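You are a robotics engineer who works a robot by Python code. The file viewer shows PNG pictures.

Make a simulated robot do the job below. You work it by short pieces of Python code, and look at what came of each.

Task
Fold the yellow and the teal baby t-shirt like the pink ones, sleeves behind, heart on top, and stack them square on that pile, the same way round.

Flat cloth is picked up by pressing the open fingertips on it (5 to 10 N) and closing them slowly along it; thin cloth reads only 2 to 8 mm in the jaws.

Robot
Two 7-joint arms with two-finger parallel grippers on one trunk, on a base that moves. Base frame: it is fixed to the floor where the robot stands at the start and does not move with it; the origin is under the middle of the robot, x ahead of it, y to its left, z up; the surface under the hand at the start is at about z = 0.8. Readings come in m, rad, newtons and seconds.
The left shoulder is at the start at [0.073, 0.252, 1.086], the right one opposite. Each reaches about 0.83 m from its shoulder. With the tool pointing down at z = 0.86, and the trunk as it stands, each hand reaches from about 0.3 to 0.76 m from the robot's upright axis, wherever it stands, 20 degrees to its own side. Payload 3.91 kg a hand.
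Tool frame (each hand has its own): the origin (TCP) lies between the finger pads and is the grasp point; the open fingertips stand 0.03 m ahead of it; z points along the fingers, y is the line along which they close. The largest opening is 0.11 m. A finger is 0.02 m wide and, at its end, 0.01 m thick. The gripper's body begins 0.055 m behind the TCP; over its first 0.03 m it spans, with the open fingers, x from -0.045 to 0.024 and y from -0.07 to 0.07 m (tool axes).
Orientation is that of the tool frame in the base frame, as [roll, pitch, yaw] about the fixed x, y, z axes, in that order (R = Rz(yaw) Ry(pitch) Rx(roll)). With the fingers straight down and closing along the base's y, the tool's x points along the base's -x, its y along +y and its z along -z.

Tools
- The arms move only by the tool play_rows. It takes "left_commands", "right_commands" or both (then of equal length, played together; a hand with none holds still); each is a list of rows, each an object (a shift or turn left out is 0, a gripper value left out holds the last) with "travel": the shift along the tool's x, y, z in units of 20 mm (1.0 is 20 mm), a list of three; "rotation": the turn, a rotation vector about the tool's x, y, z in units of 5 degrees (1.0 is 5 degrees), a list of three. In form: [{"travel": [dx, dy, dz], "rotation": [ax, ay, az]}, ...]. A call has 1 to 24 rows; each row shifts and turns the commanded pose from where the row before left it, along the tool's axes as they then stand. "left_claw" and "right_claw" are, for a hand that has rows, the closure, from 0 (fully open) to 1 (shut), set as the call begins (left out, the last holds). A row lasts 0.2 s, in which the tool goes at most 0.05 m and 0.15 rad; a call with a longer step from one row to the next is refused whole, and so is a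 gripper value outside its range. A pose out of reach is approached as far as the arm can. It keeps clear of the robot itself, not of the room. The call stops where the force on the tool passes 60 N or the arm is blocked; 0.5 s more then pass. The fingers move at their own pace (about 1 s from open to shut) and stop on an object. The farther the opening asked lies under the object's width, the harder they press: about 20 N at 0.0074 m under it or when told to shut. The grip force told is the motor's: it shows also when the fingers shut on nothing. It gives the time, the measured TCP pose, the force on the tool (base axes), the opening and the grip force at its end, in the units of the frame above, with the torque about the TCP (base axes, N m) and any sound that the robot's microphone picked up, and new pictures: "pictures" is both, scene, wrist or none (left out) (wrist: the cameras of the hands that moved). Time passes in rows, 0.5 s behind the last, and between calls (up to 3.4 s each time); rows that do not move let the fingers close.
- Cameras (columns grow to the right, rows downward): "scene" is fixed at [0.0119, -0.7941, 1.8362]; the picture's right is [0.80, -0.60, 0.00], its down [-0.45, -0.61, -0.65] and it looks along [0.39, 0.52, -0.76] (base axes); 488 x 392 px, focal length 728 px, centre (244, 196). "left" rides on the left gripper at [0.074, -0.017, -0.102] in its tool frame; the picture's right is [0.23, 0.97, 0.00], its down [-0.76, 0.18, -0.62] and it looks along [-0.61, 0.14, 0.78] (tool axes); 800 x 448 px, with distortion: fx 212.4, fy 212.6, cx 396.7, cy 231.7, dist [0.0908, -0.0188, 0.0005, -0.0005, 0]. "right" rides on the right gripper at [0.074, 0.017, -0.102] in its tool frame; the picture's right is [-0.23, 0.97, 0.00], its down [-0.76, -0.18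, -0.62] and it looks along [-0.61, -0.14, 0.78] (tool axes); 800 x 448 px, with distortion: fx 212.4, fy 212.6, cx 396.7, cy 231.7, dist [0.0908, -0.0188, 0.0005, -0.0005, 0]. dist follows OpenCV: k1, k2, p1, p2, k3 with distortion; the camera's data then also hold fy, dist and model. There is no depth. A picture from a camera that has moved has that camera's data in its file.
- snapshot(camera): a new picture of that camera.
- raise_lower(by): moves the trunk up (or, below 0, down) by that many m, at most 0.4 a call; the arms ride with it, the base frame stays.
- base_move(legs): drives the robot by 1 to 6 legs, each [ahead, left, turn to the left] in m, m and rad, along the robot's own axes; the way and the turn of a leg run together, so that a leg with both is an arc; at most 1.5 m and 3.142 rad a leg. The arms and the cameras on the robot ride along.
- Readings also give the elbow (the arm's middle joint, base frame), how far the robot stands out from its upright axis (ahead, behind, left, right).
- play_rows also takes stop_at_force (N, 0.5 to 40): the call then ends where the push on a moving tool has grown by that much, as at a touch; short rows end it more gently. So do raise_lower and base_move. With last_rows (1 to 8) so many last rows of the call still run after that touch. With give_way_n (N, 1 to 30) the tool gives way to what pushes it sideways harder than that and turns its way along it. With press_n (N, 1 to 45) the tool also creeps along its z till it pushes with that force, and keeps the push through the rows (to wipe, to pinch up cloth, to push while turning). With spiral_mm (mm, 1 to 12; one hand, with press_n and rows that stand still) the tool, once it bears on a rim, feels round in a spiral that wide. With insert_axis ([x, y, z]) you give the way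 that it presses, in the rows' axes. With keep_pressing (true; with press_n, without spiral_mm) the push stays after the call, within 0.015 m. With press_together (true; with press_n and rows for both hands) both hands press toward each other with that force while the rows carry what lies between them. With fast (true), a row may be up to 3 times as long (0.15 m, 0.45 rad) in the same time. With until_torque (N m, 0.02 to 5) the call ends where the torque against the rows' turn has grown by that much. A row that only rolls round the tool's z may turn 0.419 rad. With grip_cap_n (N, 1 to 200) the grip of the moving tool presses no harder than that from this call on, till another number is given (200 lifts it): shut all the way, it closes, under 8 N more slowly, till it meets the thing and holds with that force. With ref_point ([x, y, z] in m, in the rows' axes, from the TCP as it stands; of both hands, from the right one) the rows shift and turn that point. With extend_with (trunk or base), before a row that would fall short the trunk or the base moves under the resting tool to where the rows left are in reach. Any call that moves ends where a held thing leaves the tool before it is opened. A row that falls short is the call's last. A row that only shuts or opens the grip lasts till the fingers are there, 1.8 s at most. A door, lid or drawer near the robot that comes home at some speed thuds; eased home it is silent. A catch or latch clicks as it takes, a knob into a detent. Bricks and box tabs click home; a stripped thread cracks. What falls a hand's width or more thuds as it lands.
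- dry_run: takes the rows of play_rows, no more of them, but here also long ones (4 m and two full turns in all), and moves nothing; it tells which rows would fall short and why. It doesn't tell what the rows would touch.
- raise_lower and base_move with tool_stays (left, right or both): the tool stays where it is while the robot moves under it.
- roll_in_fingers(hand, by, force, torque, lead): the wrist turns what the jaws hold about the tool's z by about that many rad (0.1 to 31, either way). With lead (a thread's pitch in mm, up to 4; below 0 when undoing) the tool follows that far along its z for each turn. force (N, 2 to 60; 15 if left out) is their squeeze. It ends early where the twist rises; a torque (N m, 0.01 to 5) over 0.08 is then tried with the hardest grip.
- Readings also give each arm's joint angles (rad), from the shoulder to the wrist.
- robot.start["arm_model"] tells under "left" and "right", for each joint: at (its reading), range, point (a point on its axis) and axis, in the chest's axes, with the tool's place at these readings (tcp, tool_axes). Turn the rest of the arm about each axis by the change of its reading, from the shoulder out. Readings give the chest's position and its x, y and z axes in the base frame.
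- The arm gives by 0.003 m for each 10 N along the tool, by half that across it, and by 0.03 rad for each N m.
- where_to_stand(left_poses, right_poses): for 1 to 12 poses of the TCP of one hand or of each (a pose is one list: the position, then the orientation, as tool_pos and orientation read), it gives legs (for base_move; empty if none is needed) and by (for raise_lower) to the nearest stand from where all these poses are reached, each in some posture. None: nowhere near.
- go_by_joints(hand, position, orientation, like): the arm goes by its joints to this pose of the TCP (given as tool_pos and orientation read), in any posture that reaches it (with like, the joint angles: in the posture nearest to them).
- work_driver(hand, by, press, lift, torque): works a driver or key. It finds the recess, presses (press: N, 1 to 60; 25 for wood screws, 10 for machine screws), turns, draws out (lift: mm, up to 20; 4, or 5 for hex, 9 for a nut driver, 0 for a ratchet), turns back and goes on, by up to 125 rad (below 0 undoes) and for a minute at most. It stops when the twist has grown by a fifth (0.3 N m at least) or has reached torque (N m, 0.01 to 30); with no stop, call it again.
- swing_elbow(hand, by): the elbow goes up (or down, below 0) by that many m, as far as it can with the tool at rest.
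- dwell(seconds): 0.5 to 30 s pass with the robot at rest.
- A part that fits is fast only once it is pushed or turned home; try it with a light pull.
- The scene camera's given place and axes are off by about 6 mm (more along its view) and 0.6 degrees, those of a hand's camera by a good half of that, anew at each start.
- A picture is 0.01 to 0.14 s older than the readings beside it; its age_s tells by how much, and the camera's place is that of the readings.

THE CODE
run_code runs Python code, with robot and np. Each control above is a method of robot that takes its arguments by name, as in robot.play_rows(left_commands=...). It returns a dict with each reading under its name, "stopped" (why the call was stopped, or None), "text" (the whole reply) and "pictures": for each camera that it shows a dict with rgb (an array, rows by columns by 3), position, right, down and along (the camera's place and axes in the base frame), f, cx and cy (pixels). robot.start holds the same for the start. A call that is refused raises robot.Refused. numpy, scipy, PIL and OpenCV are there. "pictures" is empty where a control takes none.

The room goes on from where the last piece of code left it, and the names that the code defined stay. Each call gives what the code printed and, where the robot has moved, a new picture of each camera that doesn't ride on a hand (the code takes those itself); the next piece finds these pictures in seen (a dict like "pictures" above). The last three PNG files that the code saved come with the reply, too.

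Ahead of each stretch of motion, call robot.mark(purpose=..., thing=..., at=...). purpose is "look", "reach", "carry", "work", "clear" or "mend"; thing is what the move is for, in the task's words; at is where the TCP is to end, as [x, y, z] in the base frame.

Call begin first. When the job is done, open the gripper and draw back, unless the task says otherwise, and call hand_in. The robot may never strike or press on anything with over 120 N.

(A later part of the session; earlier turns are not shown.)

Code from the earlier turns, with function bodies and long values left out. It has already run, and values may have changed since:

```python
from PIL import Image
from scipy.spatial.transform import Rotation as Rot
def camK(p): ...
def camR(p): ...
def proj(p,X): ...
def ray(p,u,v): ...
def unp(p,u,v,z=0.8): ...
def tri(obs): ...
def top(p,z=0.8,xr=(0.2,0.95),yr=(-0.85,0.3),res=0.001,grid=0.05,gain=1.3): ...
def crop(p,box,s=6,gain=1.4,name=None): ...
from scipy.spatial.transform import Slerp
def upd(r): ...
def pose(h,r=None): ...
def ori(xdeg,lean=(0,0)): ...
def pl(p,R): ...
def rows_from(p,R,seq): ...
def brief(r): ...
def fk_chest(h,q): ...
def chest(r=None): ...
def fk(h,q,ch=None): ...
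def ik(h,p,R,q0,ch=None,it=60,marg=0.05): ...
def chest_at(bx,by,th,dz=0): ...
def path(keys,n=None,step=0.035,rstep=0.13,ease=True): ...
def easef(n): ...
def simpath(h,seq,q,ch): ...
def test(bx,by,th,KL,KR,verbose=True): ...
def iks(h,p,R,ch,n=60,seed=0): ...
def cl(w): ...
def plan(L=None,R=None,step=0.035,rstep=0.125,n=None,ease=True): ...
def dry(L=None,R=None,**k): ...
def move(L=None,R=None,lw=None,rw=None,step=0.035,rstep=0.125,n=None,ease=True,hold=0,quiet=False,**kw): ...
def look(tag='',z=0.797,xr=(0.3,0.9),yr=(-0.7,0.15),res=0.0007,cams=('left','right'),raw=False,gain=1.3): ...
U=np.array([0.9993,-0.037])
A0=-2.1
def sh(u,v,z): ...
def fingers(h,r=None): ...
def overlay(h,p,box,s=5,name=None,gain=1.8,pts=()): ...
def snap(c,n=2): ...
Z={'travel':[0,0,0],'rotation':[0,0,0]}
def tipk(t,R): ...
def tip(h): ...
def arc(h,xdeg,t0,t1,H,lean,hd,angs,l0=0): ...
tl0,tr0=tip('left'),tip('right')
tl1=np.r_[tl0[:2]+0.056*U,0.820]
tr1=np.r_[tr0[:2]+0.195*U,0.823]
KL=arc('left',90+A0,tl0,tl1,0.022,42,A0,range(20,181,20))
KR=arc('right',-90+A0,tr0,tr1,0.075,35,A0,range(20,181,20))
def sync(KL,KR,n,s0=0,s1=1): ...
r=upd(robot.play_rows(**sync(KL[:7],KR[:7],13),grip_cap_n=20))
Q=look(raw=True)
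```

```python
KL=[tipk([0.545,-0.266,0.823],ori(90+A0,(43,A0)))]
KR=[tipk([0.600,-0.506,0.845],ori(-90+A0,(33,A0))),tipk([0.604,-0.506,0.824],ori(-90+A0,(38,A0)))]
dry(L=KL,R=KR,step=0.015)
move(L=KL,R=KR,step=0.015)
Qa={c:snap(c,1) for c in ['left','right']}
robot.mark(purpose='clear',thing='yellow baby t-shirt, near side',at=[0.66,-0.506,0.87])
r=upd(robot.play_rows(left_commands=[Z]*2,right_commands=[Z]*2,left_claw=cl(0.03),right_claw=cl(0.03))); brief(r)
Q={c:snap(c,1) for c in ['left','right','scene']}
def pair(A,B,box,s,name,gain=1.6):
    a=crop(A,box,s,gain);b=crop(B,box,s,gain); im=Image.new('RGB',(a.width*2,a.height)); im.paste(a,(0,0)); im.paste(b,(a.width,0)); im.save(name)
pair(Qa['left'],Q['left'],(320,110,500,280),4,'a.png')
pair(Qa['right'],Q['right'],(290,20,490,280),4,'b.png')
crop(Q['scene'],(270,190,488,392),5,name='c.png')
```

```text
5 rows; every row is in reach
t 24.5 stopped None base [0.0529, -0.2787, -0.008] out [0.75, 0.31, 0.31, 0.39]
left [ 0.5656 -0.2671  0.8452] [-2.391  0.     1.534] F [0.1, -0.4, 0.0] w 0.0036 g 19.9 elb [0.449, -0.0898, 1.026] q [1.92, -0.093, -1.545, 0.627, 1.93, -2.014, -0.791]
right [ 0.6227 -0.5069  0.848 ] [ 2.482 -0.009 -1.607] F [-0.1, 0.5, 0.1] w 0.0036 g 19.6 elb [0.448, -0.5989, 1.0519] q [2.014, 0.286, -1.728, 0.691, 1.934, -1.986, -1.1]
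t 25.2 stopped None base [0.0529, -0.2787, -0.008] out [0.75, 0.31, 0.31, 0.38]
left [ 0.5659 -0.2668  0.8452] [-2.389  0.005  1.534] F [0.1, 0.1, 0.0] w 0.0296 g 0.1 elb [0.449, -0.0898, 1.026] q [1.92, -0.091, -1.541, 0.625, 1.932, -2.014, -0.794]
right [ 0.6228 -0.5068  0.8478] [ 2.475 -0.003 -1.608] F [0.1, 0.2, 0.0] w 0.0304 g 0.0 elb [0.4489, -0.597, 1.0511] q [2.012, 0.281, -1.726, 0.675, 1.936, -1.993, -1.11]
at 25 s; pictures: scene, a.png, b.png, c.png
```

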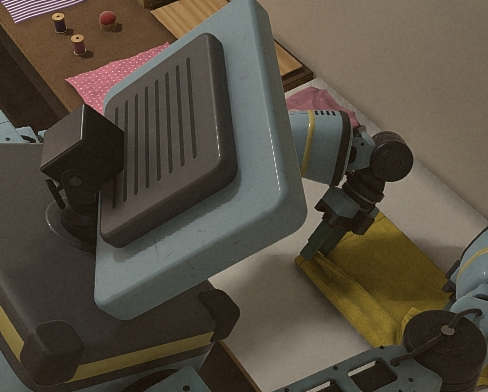

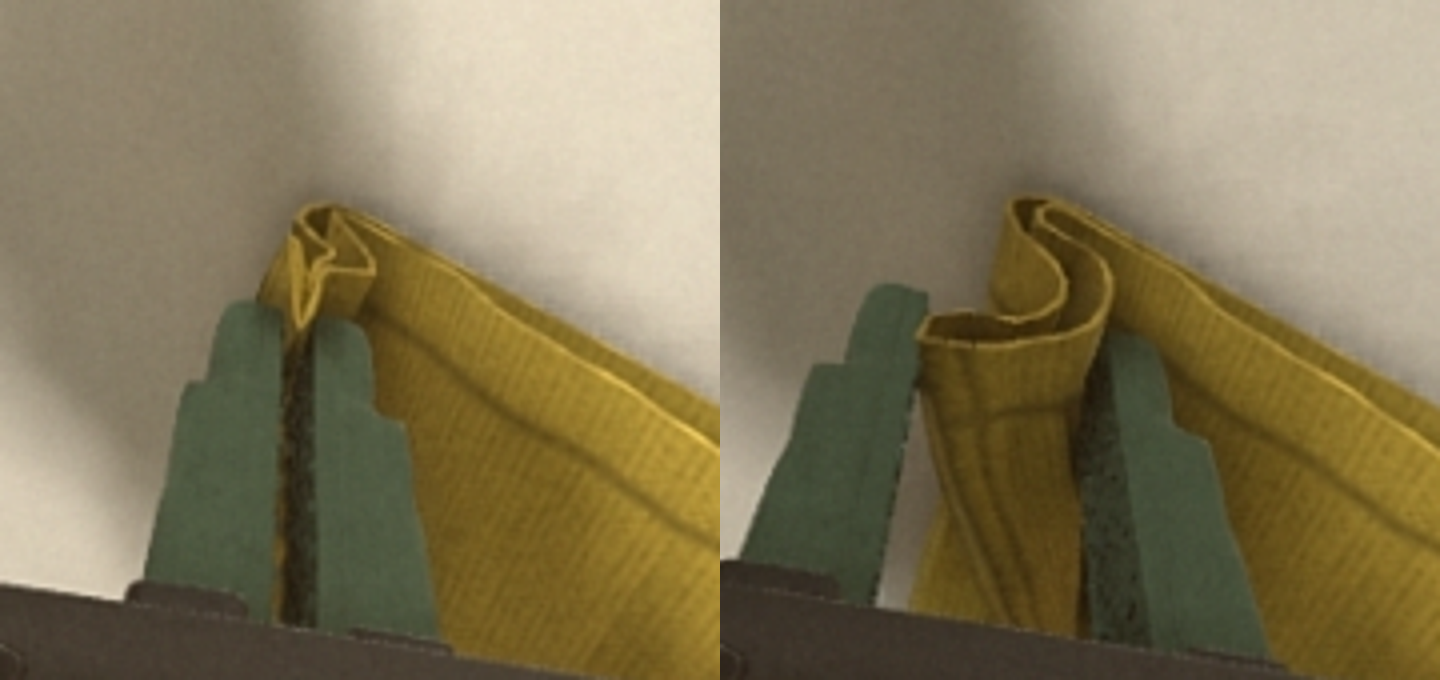

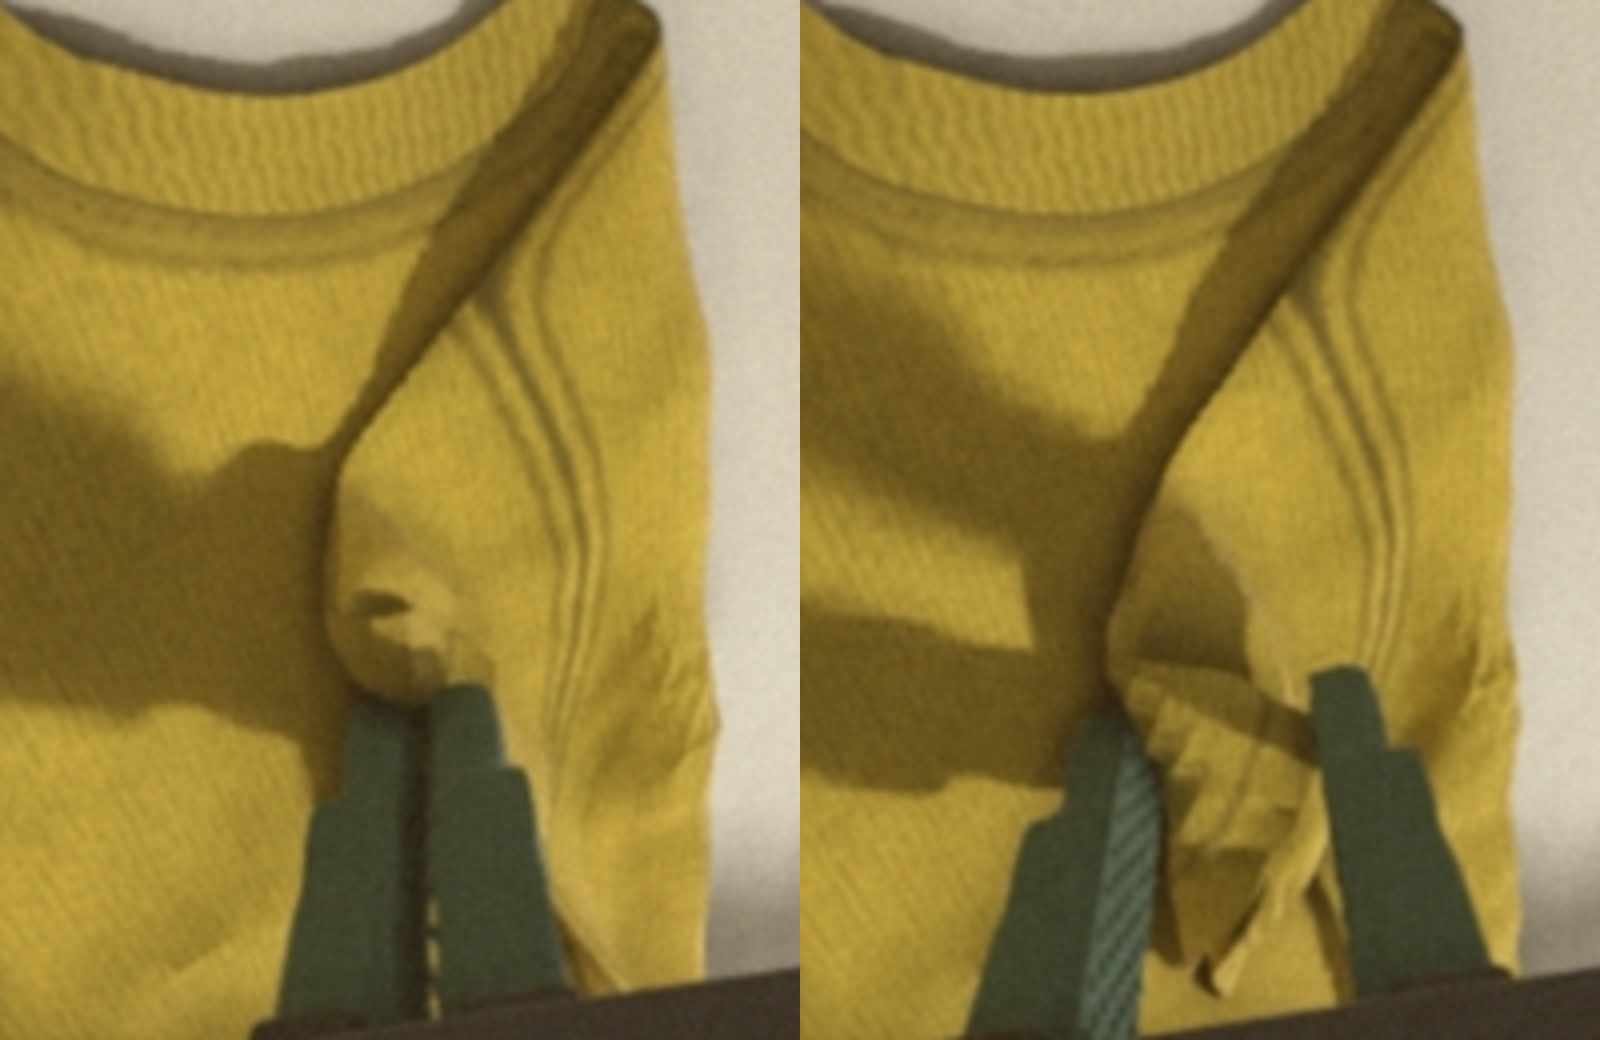

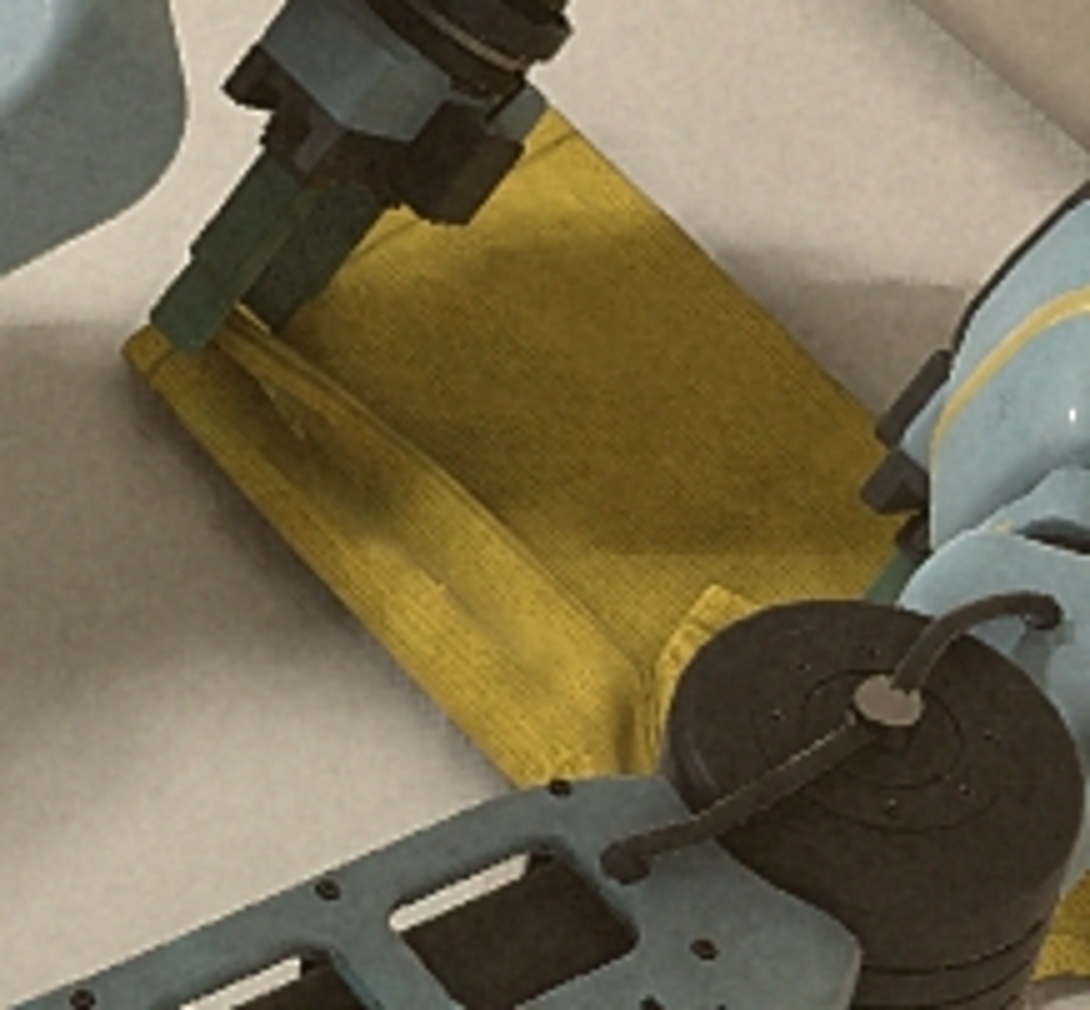

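```python
KL=[tipk([0.575,-0.267,0.824],ori(90+A0,(33,A0))),tipk([0.605,-0.268,0.828],ori(90+A0,(20,A0))),tipk([0.625,-0.268,0.90],ori(90+A0))]
KR=[tipk([0.634,-0.507,0.825],ori(-90+A0,(29,A0))),tipk([0.664,-0.508,0.830],ori(-90+A0,(18,A0))),tipk([0.685,-0.512,0.90],ori(-90+A0))]
a=sync(KL,KR,12); print(robot.dry_run(**a)['text'])
r=upd(robot.play_rows(**a)); brief(r)
Q=look(z=0.805,xr=(0.4,0.85),yr=(-0.65,-0.2),res=0.0005,cams=('left','right','scene'))
```

```text
every row is in reach
t 28.1 stopped None base [0.0529, -0.2786, -0.008] out [0.69, 0.31, 0.34, 0.47]
left [ 0.6248 -0.2679  0.9294] [-3.142  0.004  1.531] F [0.1, -0.1, -0.3] w 0.0296 g 0.1 elb [0.4591, -0.0071, 1.1111] q [2.18, 0.159, -1.583, 1.251, 1.642, -1.59, -0.51]
right [ 0.685  -0.5123  0.9299] [-3.138e+00  3.000e-03 -1.611e+00] F [-0.1, 0.2, -0.1] w 0.0304 g 0.2 elb [0.422, -0.676, 1.1269] q [2.257, 0.527, -1.738, 1.199, 1.724, -1.529, -0.88]
at 28 s; pictures: scene, left.png, right.png, scene.png
```

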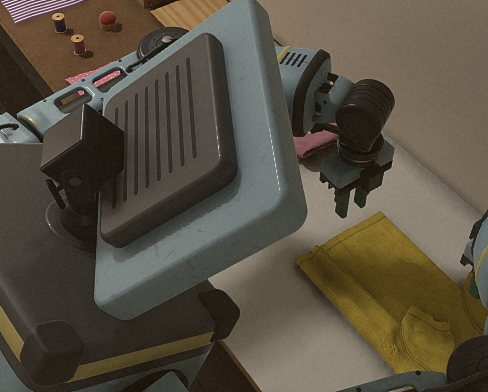

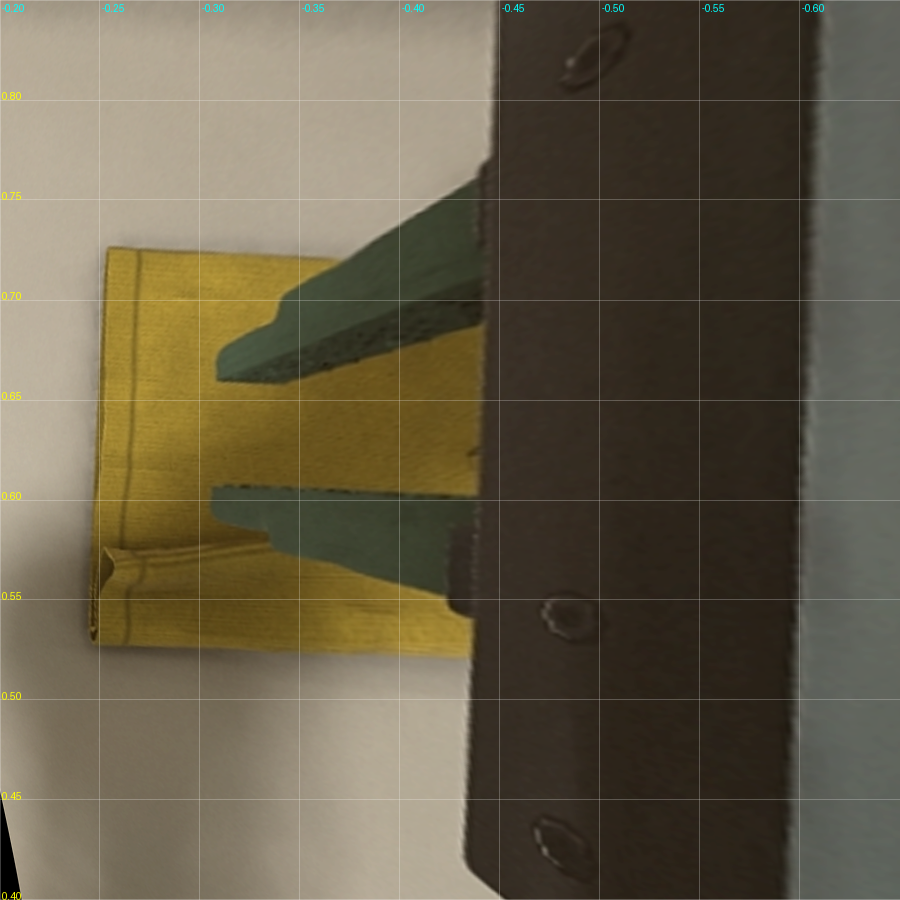

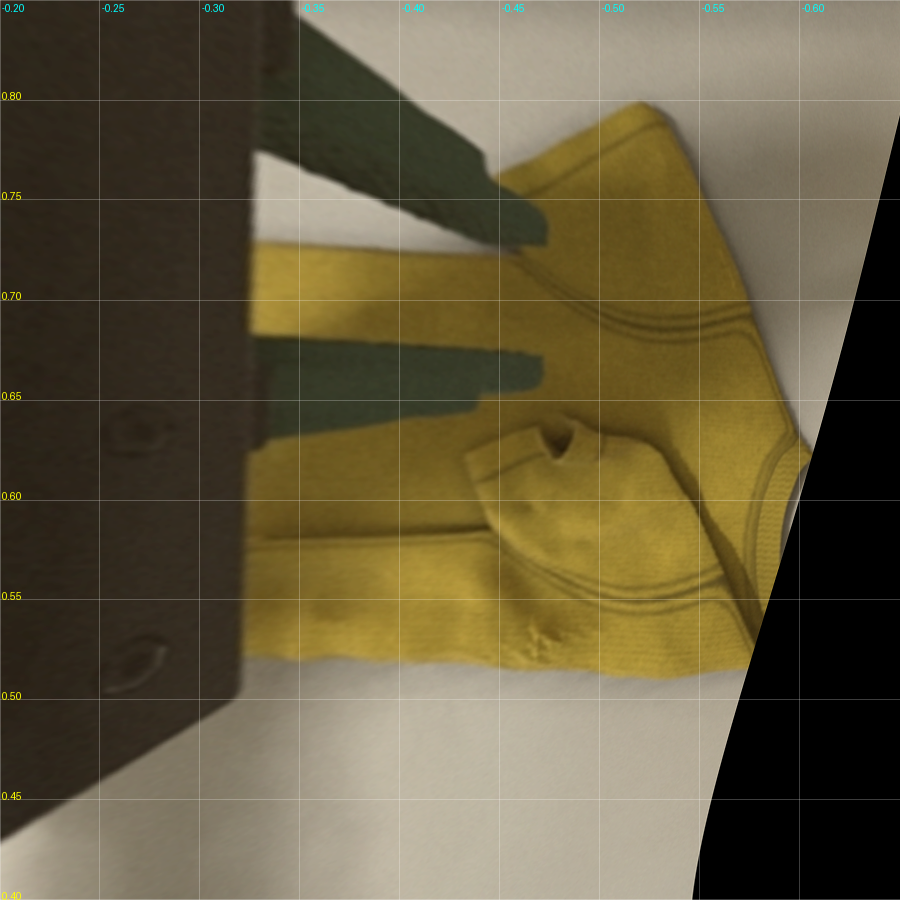

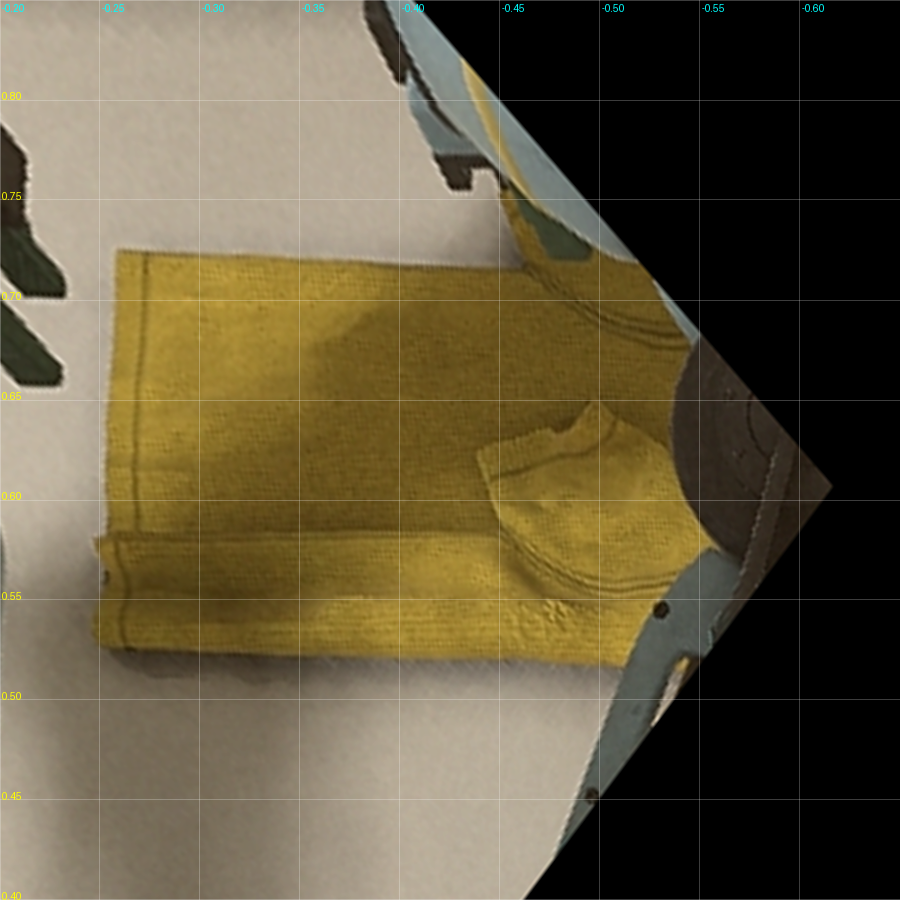

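```python
robot.mark(purpose='reach',thing='yellow baby t-shirt, far hem corner and sleeve',at=[0.769,-0.515,0.835])
r=upd(robot.base_move(legs=[[0.04,0,0]])); brief(r)
KL=[([0.700,-0.270,0.89],ori(90+A0)),([0.705,-0.270,0.840],ori(90+A0))]
KR=[([0.763,-0.515,0.89],ori(-90+A0)),([0.769,-0.515,0.843],ori(-90+A0))]
dry(L=KL,R=KR,step=0.025)
move(L=KL,R=KR,step=0.025)
Q={c:snap(c,1) for c in ['left','right']}
overlay('left',Q['left'],(280,60,530,260),5,'a.png')
overlay('right',Q['right'],(280,60,530,260),5,'b.png')
```

```text
t 29.3 stopped None base [0.087, -0.2786, -0.008] out [0.69, 0.3, 0.34, 0.47]
left [ 0.6647 -0.269   0.929 ] [-3.142  0.004  1.531] F [0.2, 0.3, 0.1] w 0.0296 g 0.1 elb [0.498, -0.0078, 1.1109] q [2.18, 0.159, -1.583, 1.255, 1.641, -1.588, -0.508]
right [ 0.7241 -0.5137  0.9292] [-3.141e+00  3.000e-03 -1.613e+00] F [0.1, 0.4, 0.0] w 0.0304 g 0.2 elb [0.4599, -0.676, 1.1271] q [2.257, 0.527, -1.738, 1.197, 1.726, -1.531, -0.88]
6 rows; every row is in reach
t 31.1 stopped None base [0.0871, -0.2786, -0.008] out [0.74, 0.31, 0.31, 0.41]
left [ 0.7048 -0.2699  0.8409] [3.14  0.004 1.531] F [0.2, 0.1, 0.1] w 0.0296 g 0.1 elb [0.499, -0.0411, 1.0629] q [2.044, 0.058, -1.649, 0.981, 1.566, -1.464, -0.679]
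right [ 0.7683 -0.5146  0.8433] [-3.140e+00  2.000e-03 -1.607e+00] F [0.3, 0.3, -0.2] w 0.0304 g 0.1 elb [0.482, -0.625, 1.0734] q [2.079, 0.361, -1.723, 0.84, 1.662, -1.431, -1.068]
at 31 s; pictures: scene, a.png, b.png
```

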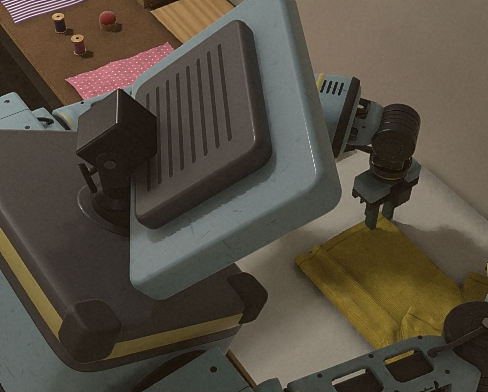

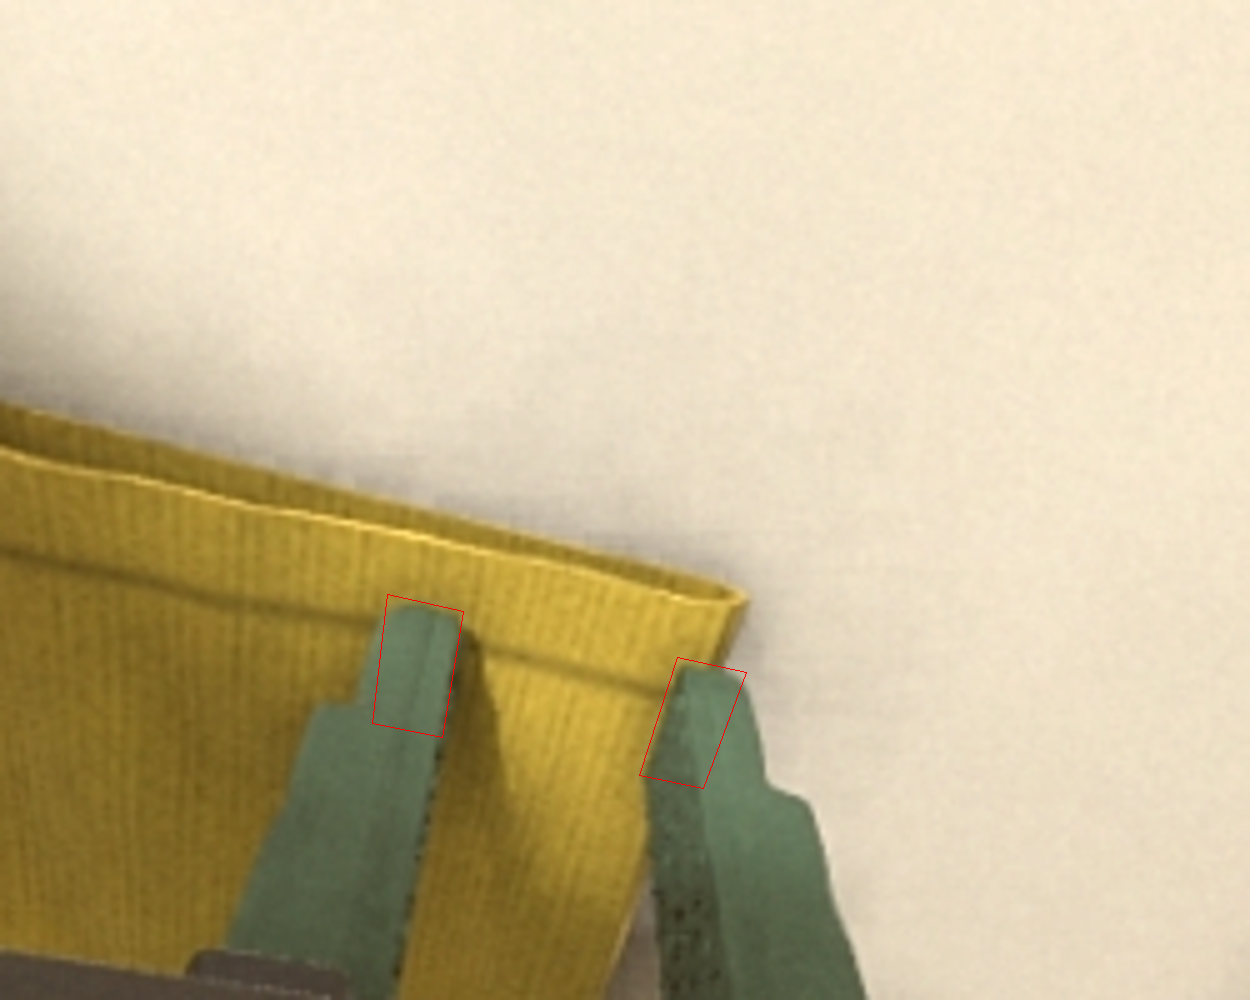

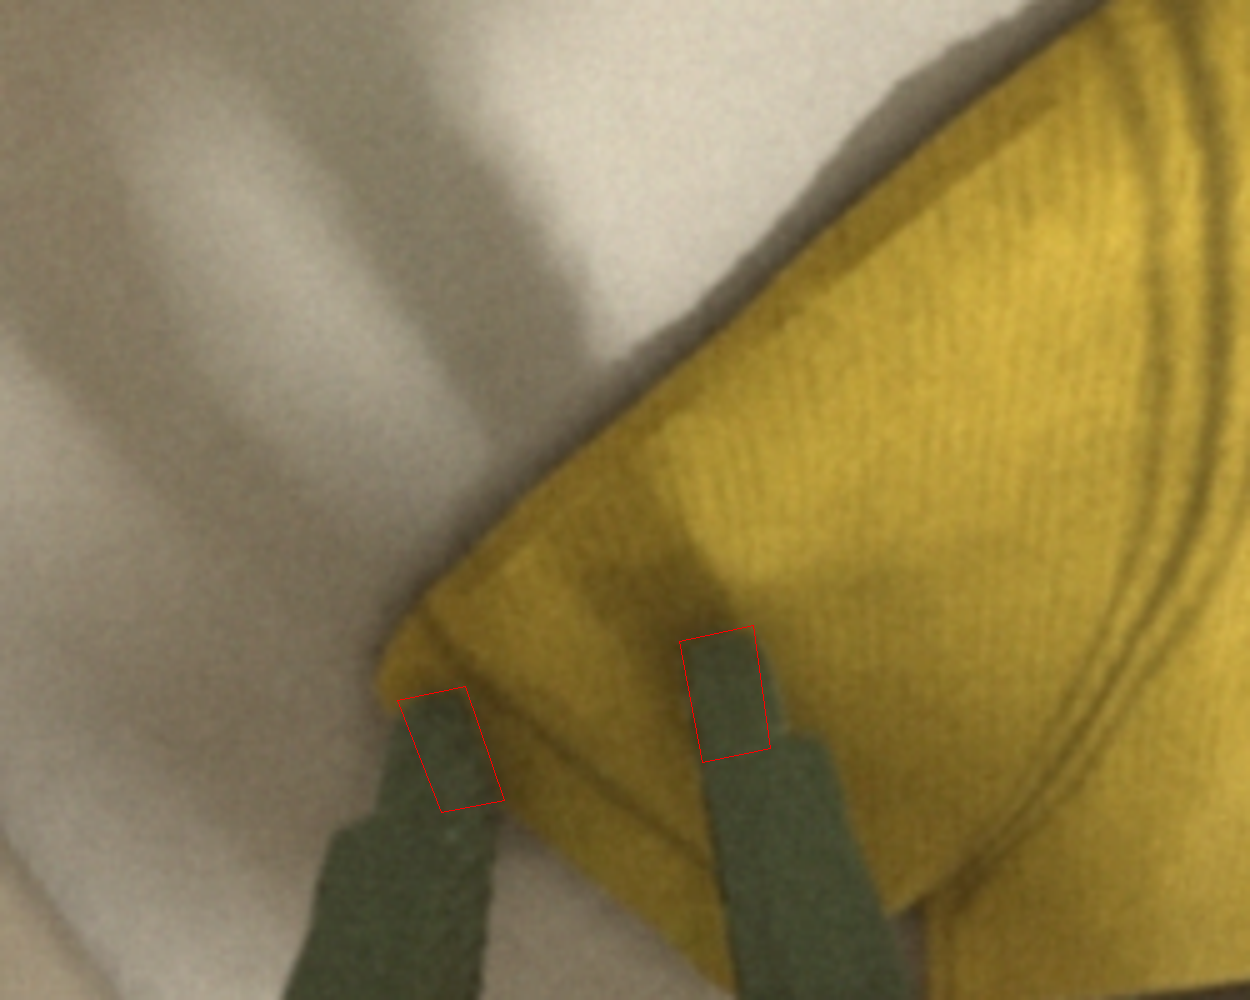

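```python
def pinch(hands=('left','right'),n=7,f=7,cap=7.5,nc=5):
    r=upd(robot.play_rows(**{h+'_commands':[Z]*n for h in hands},press_n=f)); brief(r)
    if min(np.linalg.norm(r[h+'_contact_force']) for h in hands)<0.6*f:
        r=upd(robot.play_rows(**{h+'_commands':[Z]*n for h in hands},press_n=f)); brief(r)
        if min(np.linalg.norm(r[h+'_contact_force']) for h in hands)<0.6*f: print('no touch'); return r
    r=upd(robot.play_rows(**{h+'_commands':[Z]*nc for h in hands},**{h+'_claw':1 for h in hands},press_n=f,grip_cap_n=cap)); brief(r)
    return r
robot.mark(purpose='work',thing='yellow baby t-shirt, pinch far side',at=[0.769,-0.515,0.833])
pinch(n=8)
Q={c:snap(c,1) for c in ['left','right','scene']}
overlay('left',Q['left'],(200,60,530,260),4,'a.png')
top(Q['right'],z=0.805,xr=(0.4,0.85),yr=(-0.65,-0.2),res=0.0005).save('b.png')
top(Q['scene'],z=0.805,xr=(0.4,0.85),yr=(-0.65,-0.2),res=0.0005).save('c.png')
```

```text
t 32.8 stopped None base [0.0871, -0.2786, -0.008] out [0.73, 0.31, 0.31, 0.41]
left [ 0.7037 -0.2696  0.8303] [-3.142  0.004  1.531] F [0.9, 0.4, 7.0] w 0.0294 g 0.1 elb [0.498, -0.0421, 1.056] q [2.025, 0.056, -1.653, 0.972, 1.553, -1.45, -0.682]
right [ 0.7679 -0.5138  0.8345] [-3.136 -0.004 -1.609] F [-0.2, 0.4, 6.1] w 0.0303 g 0.2 elb [0.4819, -0.623, 1.0681] q [2.063, 0.356, -1.721, 0.833, 1.648, -1.419, -1.066]
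t 35.9 stopped None base [0.0871, -0.2786, -0.008] out [0.73, 0.31, 0.31, 0.41]
left [ 0.7037 -0.2703  0.8305] [3.140e+00 2.000e-03 1.532e+00] F [-0.1, -0.1, 6.5] w 0.0048 g 8.6 elb [0.498, -0.0431, 1.056] q [2.023, 0.052, -1.648, 0.969, 1.548, -1.454, -0.681]
right [ 0.7679 -0.5142  0.8345] [-3.136  0.    -1.604] F [0.4, 0.4, 7.1] w 0.0046 g 7.4 elb [0.482, -0.624, 1.067] q [2.059, 0.358, -1.714, 0.833, 1.644, -1.419, -1.073]
at 36 s; pictures: scene, a.png, b.png, c.png
```

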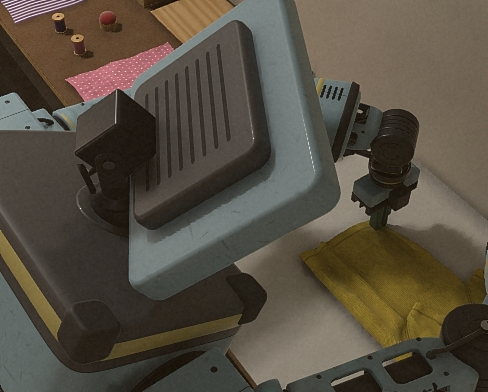

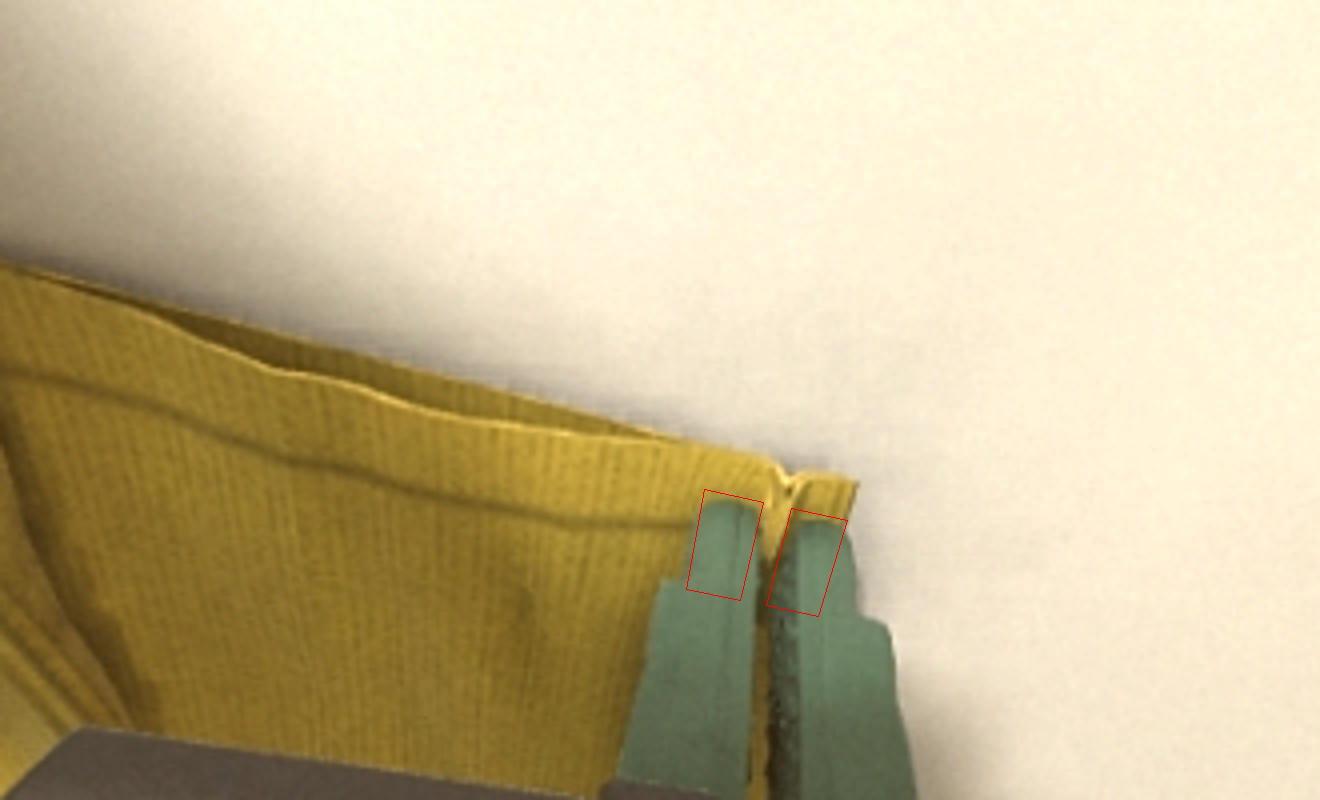

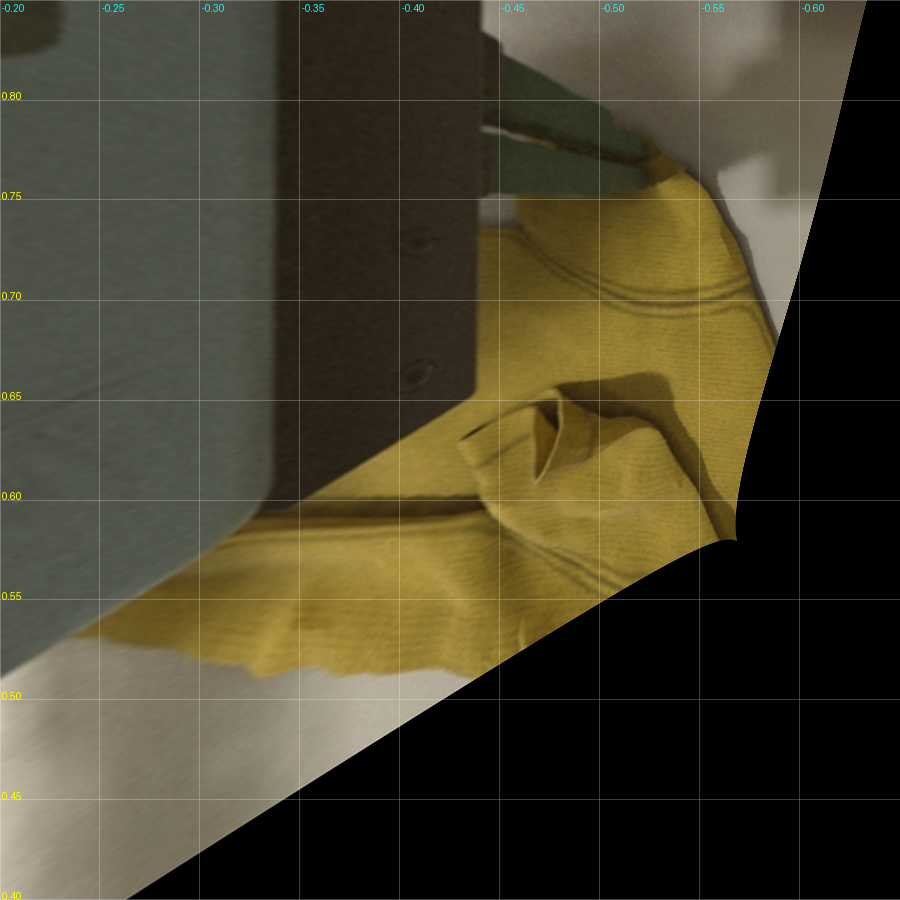

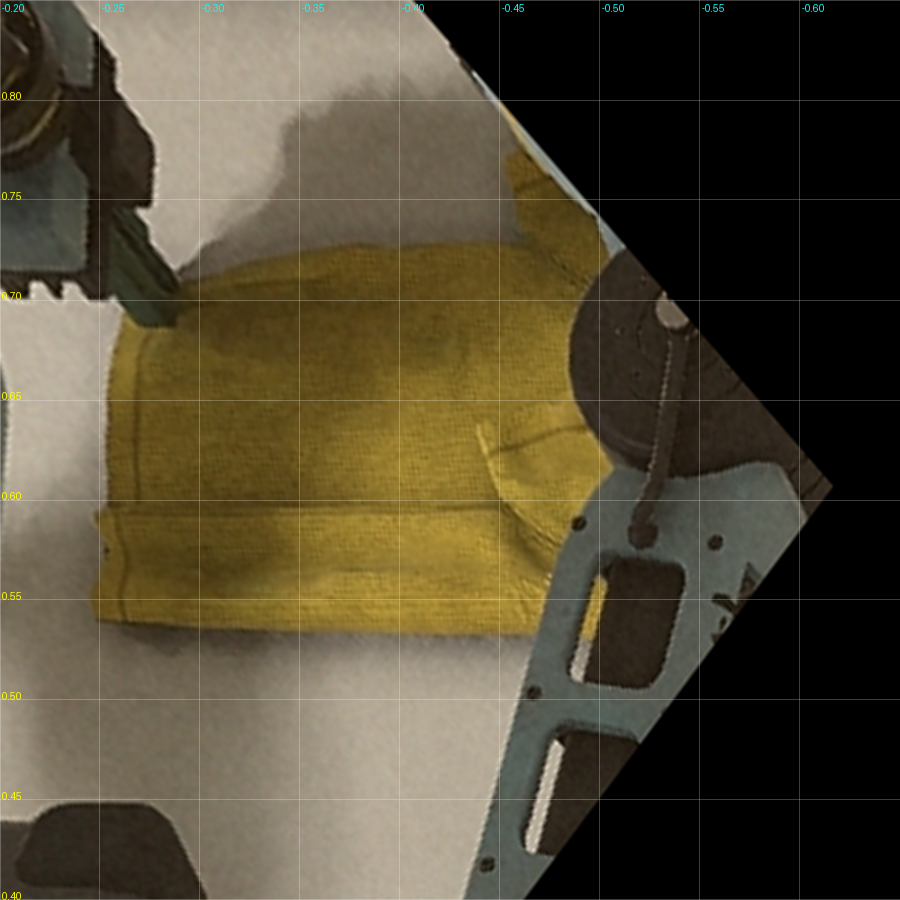

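```python
tl0,tr0=tip('left'),tip('right')
tl1=np.r_[tl0[:2]-0.036*U,0.822]; tr1=np.r_[tr0[:2]-0.188*U,0.833]
KL=arc('left',90+A0,tl0,tl1,0.014,45,180+A0,range(20,181,20)); KR=arc('right',-90+A0,tr0,tr1,0.070,40,180+A0,range(20,181,20))
print(robot.dry_run(**sync(KL,KR,18))['text'])
robot.mark(purpose='work',thing='fold far side of the yellow baby t-shirt',at=list(KR[-1][0]))
r=upd(robot.play_rows(**sync(KL[:8],KR[:8],15))); brief(r)
Q=look(z=0.805,xr=(0.4,0.85),yr=(-0.65,-0.2),res=0.0005,cams=('left','right','scene'))
```

```text
every row is in reach
t 39.4 stopped None base [0.0871, -0.2786, -0.008] out [0.59, 0.31, 0.37, 0.58]
left [ 0.6491 -0.268   0.8459] [2.442 0.    1.534] F [0.0, -0.1, 0.0] w 0.0044 g 8.0 elb [0.494, 0.0309, 1.0771] q [2.098, 0.272, -1.854, 1.813, 0.77, -1.333, 0.145]
right [ 0.5681 -0.5068  0.8777] [-2.527e+00  1.000e-03 -1.611e+00] F [-0.3, 0.7, 0.6] w 0.0043 g 7.5 elb [0.3711, -0.7919, 1.092] q [2.166, 0.972, -1.843, 2.346, 0.813, -1.33, -0.021]
at 40 s; pictures: scene, left.png, right.png, scene.png
```

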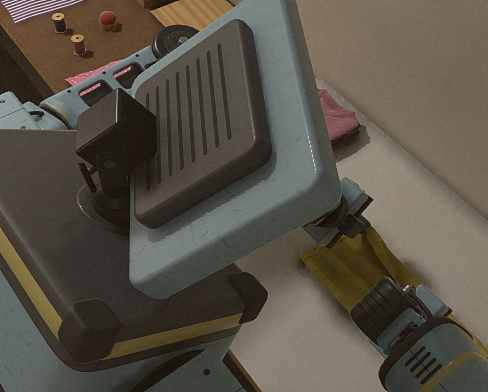

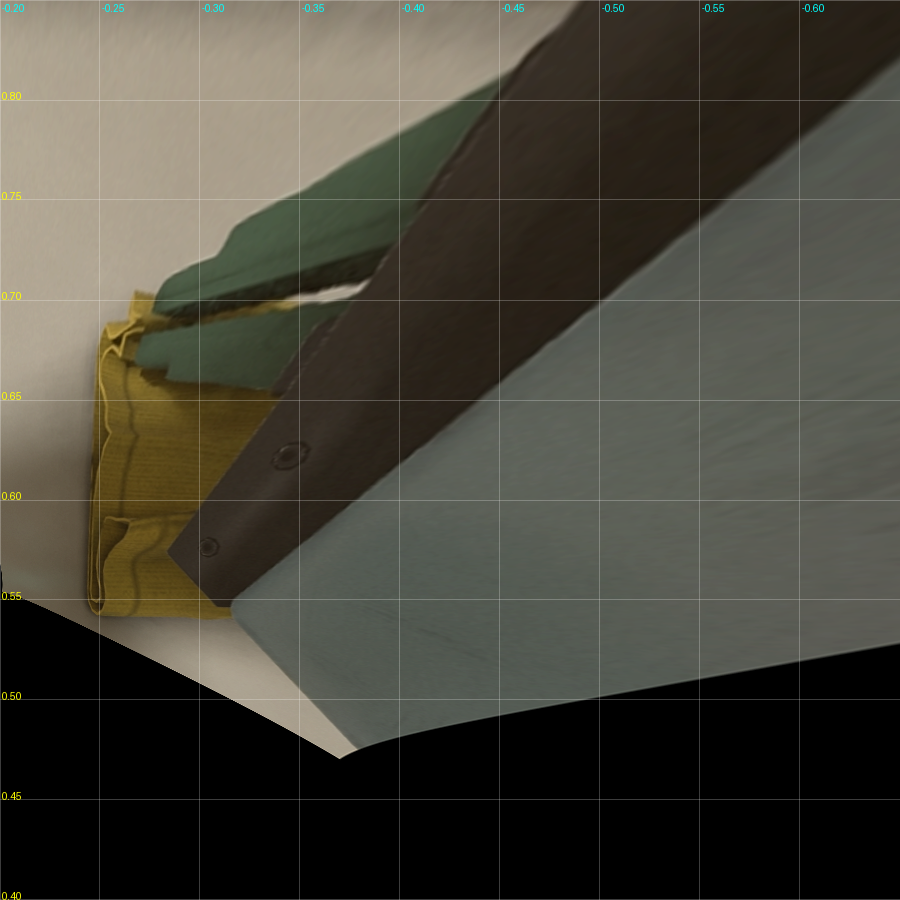

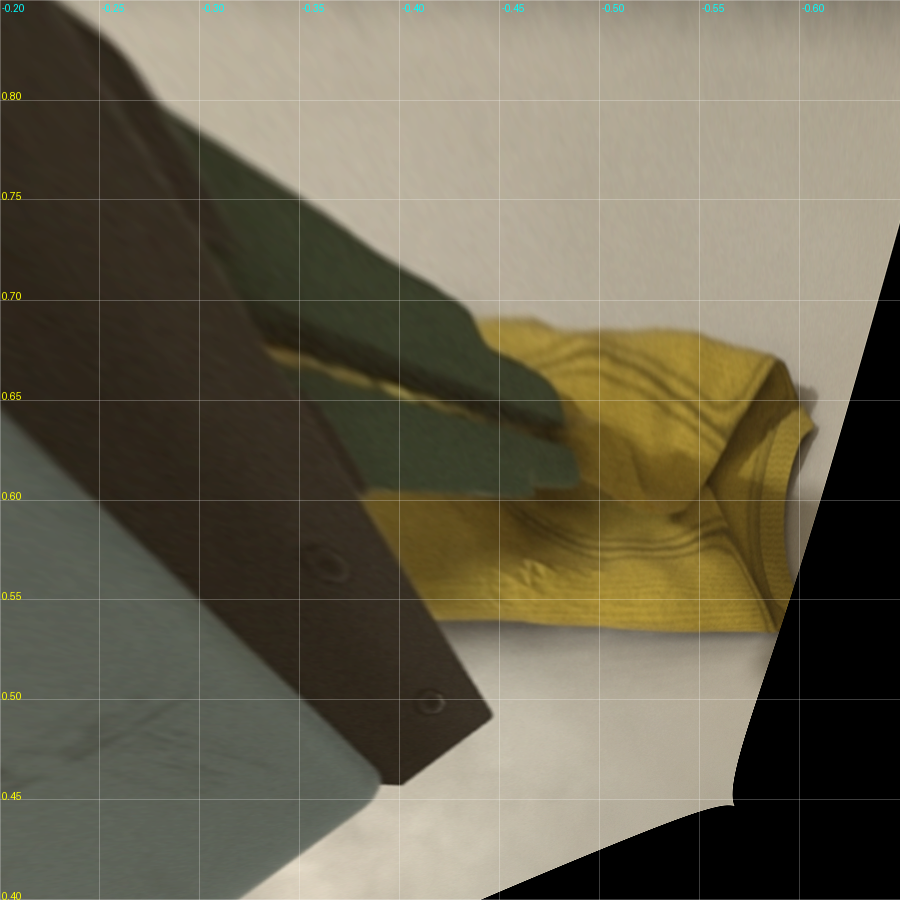

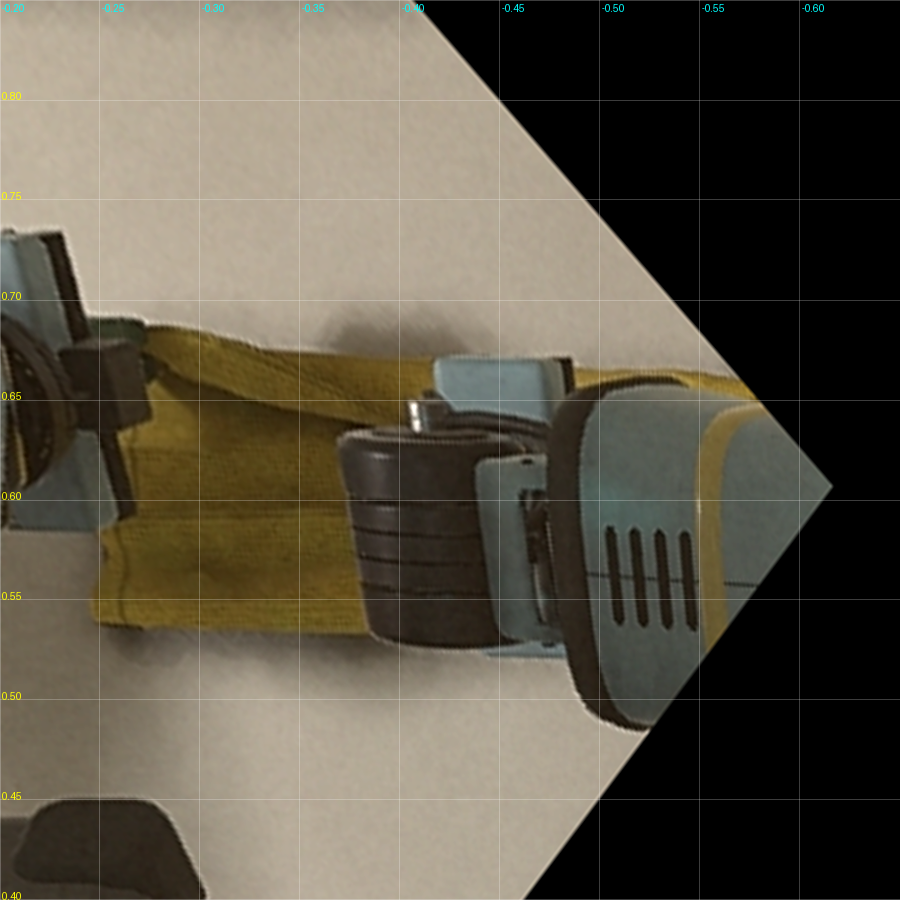

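```python
KL=[tipk([0.645,-0.268,0.822],ori(90+A0,(43,180+A0)))]
KR=[tipk([0.578,-0.507,0.833],ori(-90+A0,(38,180+A0)))]
dry(L=KL,R=KR,step=0.012)
move(L=KL,R=KR,step=0.012)
robot.mark(purpose='clear',thing='yellow baby t-shirt, far side',at=[0.53,-0.45,0.93])
r=upd(robot.play_rows(left_commands=[Z]*2,right_commands=[Z]*2,left_claw=cl(0.03),right_claw=cl(0.03)))
KL=[tipk([0.618,-0.267,0.825],ori(90+A0,(35,180+A0))),tipk([0.594,-0.266,0.832],ori(90+A0,(24,180+A0))),tipk([0.58,-0.22,0.88],ori(95+A0,(12,180+A0))),tipk([0.58,-0.15,0.95],ori(100))]
KR=[tipk([0.553,-0.506,0.834],ori(-90+A0,(30,180+A0))),tipk([0.530,-0.505,0.838],ori(-90+A0,(18,180+A0))),tipk([0.53,-0.50,0.89],ori(-90+A0,(6,180+A0))),tipk([0.56,-0.48,0.96],ori(-105))]
a=sync(KL,KR,14); t=robot.dry_run(**a)['text']; print(t)
if 'every row' in t:
    r=upd(robot.play_rows(**a)); brief(r)
Q=look(z=0.808,xr=(0.4,0.85),yr=(-0.65,-0.2),res=0.0005,cams=('left','right','scene'))
```

```text
4 rows; every row is in reach
t 44.9 stopped None base [0.0871, -0.2786, -0.008] out [0.56, 0.31, 0.38, 0.58]
left [ 0.6255 -0.2673  0.8437] [ 2.393e+00 -2.000e-03  1.534e+00] F [-0.1, -0.2, -0.1] w 0.0044 g 7.6 elb [0.494, 0.033, 1.072] q [2.087, 0.278, -1.873, 1.911, 0.688, -1.401, 0.232]
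right [ 0.5599 -0.5073  0.8566] [-2.477  0.    -1.606] F [0.3, 0.5, -0.2] w 0.0043 g 7.2 elb [0.368, -0.7941, 1.077] q [2.1, 0.979, -1.876, 2.381, 0.658, -1.333, 0.04]
every row is in reach
t 53.6 stopped None base [0.0871, -0.2786, -0.008] out [0.55, 0.31, 0.48, 0.53]
left [ 0.5792 -0.1497  0.9803] [3.142 0.    1.749] F [0.0, -0.1, -0.3] w 0.0304 g 0.0 elb [0.455, 0.131, 1.137] q [2.274, 0.593, -1.532, 1.826, 1.74, -1.663, -0.143]
right [ 0.5599 -0.4786  0.9902] [ 3.136  0.    -1.831] F [0.3, 0.7, 0.4] w 0.0303 g 0.0 elb [0.408, -0.7461, 1.158] q [2.393, 0.777, -1.642, 1.932, 1.812, -1.621, -0.164]
at 54 s; pictures: scene, left.png, right.png, scene.png
```

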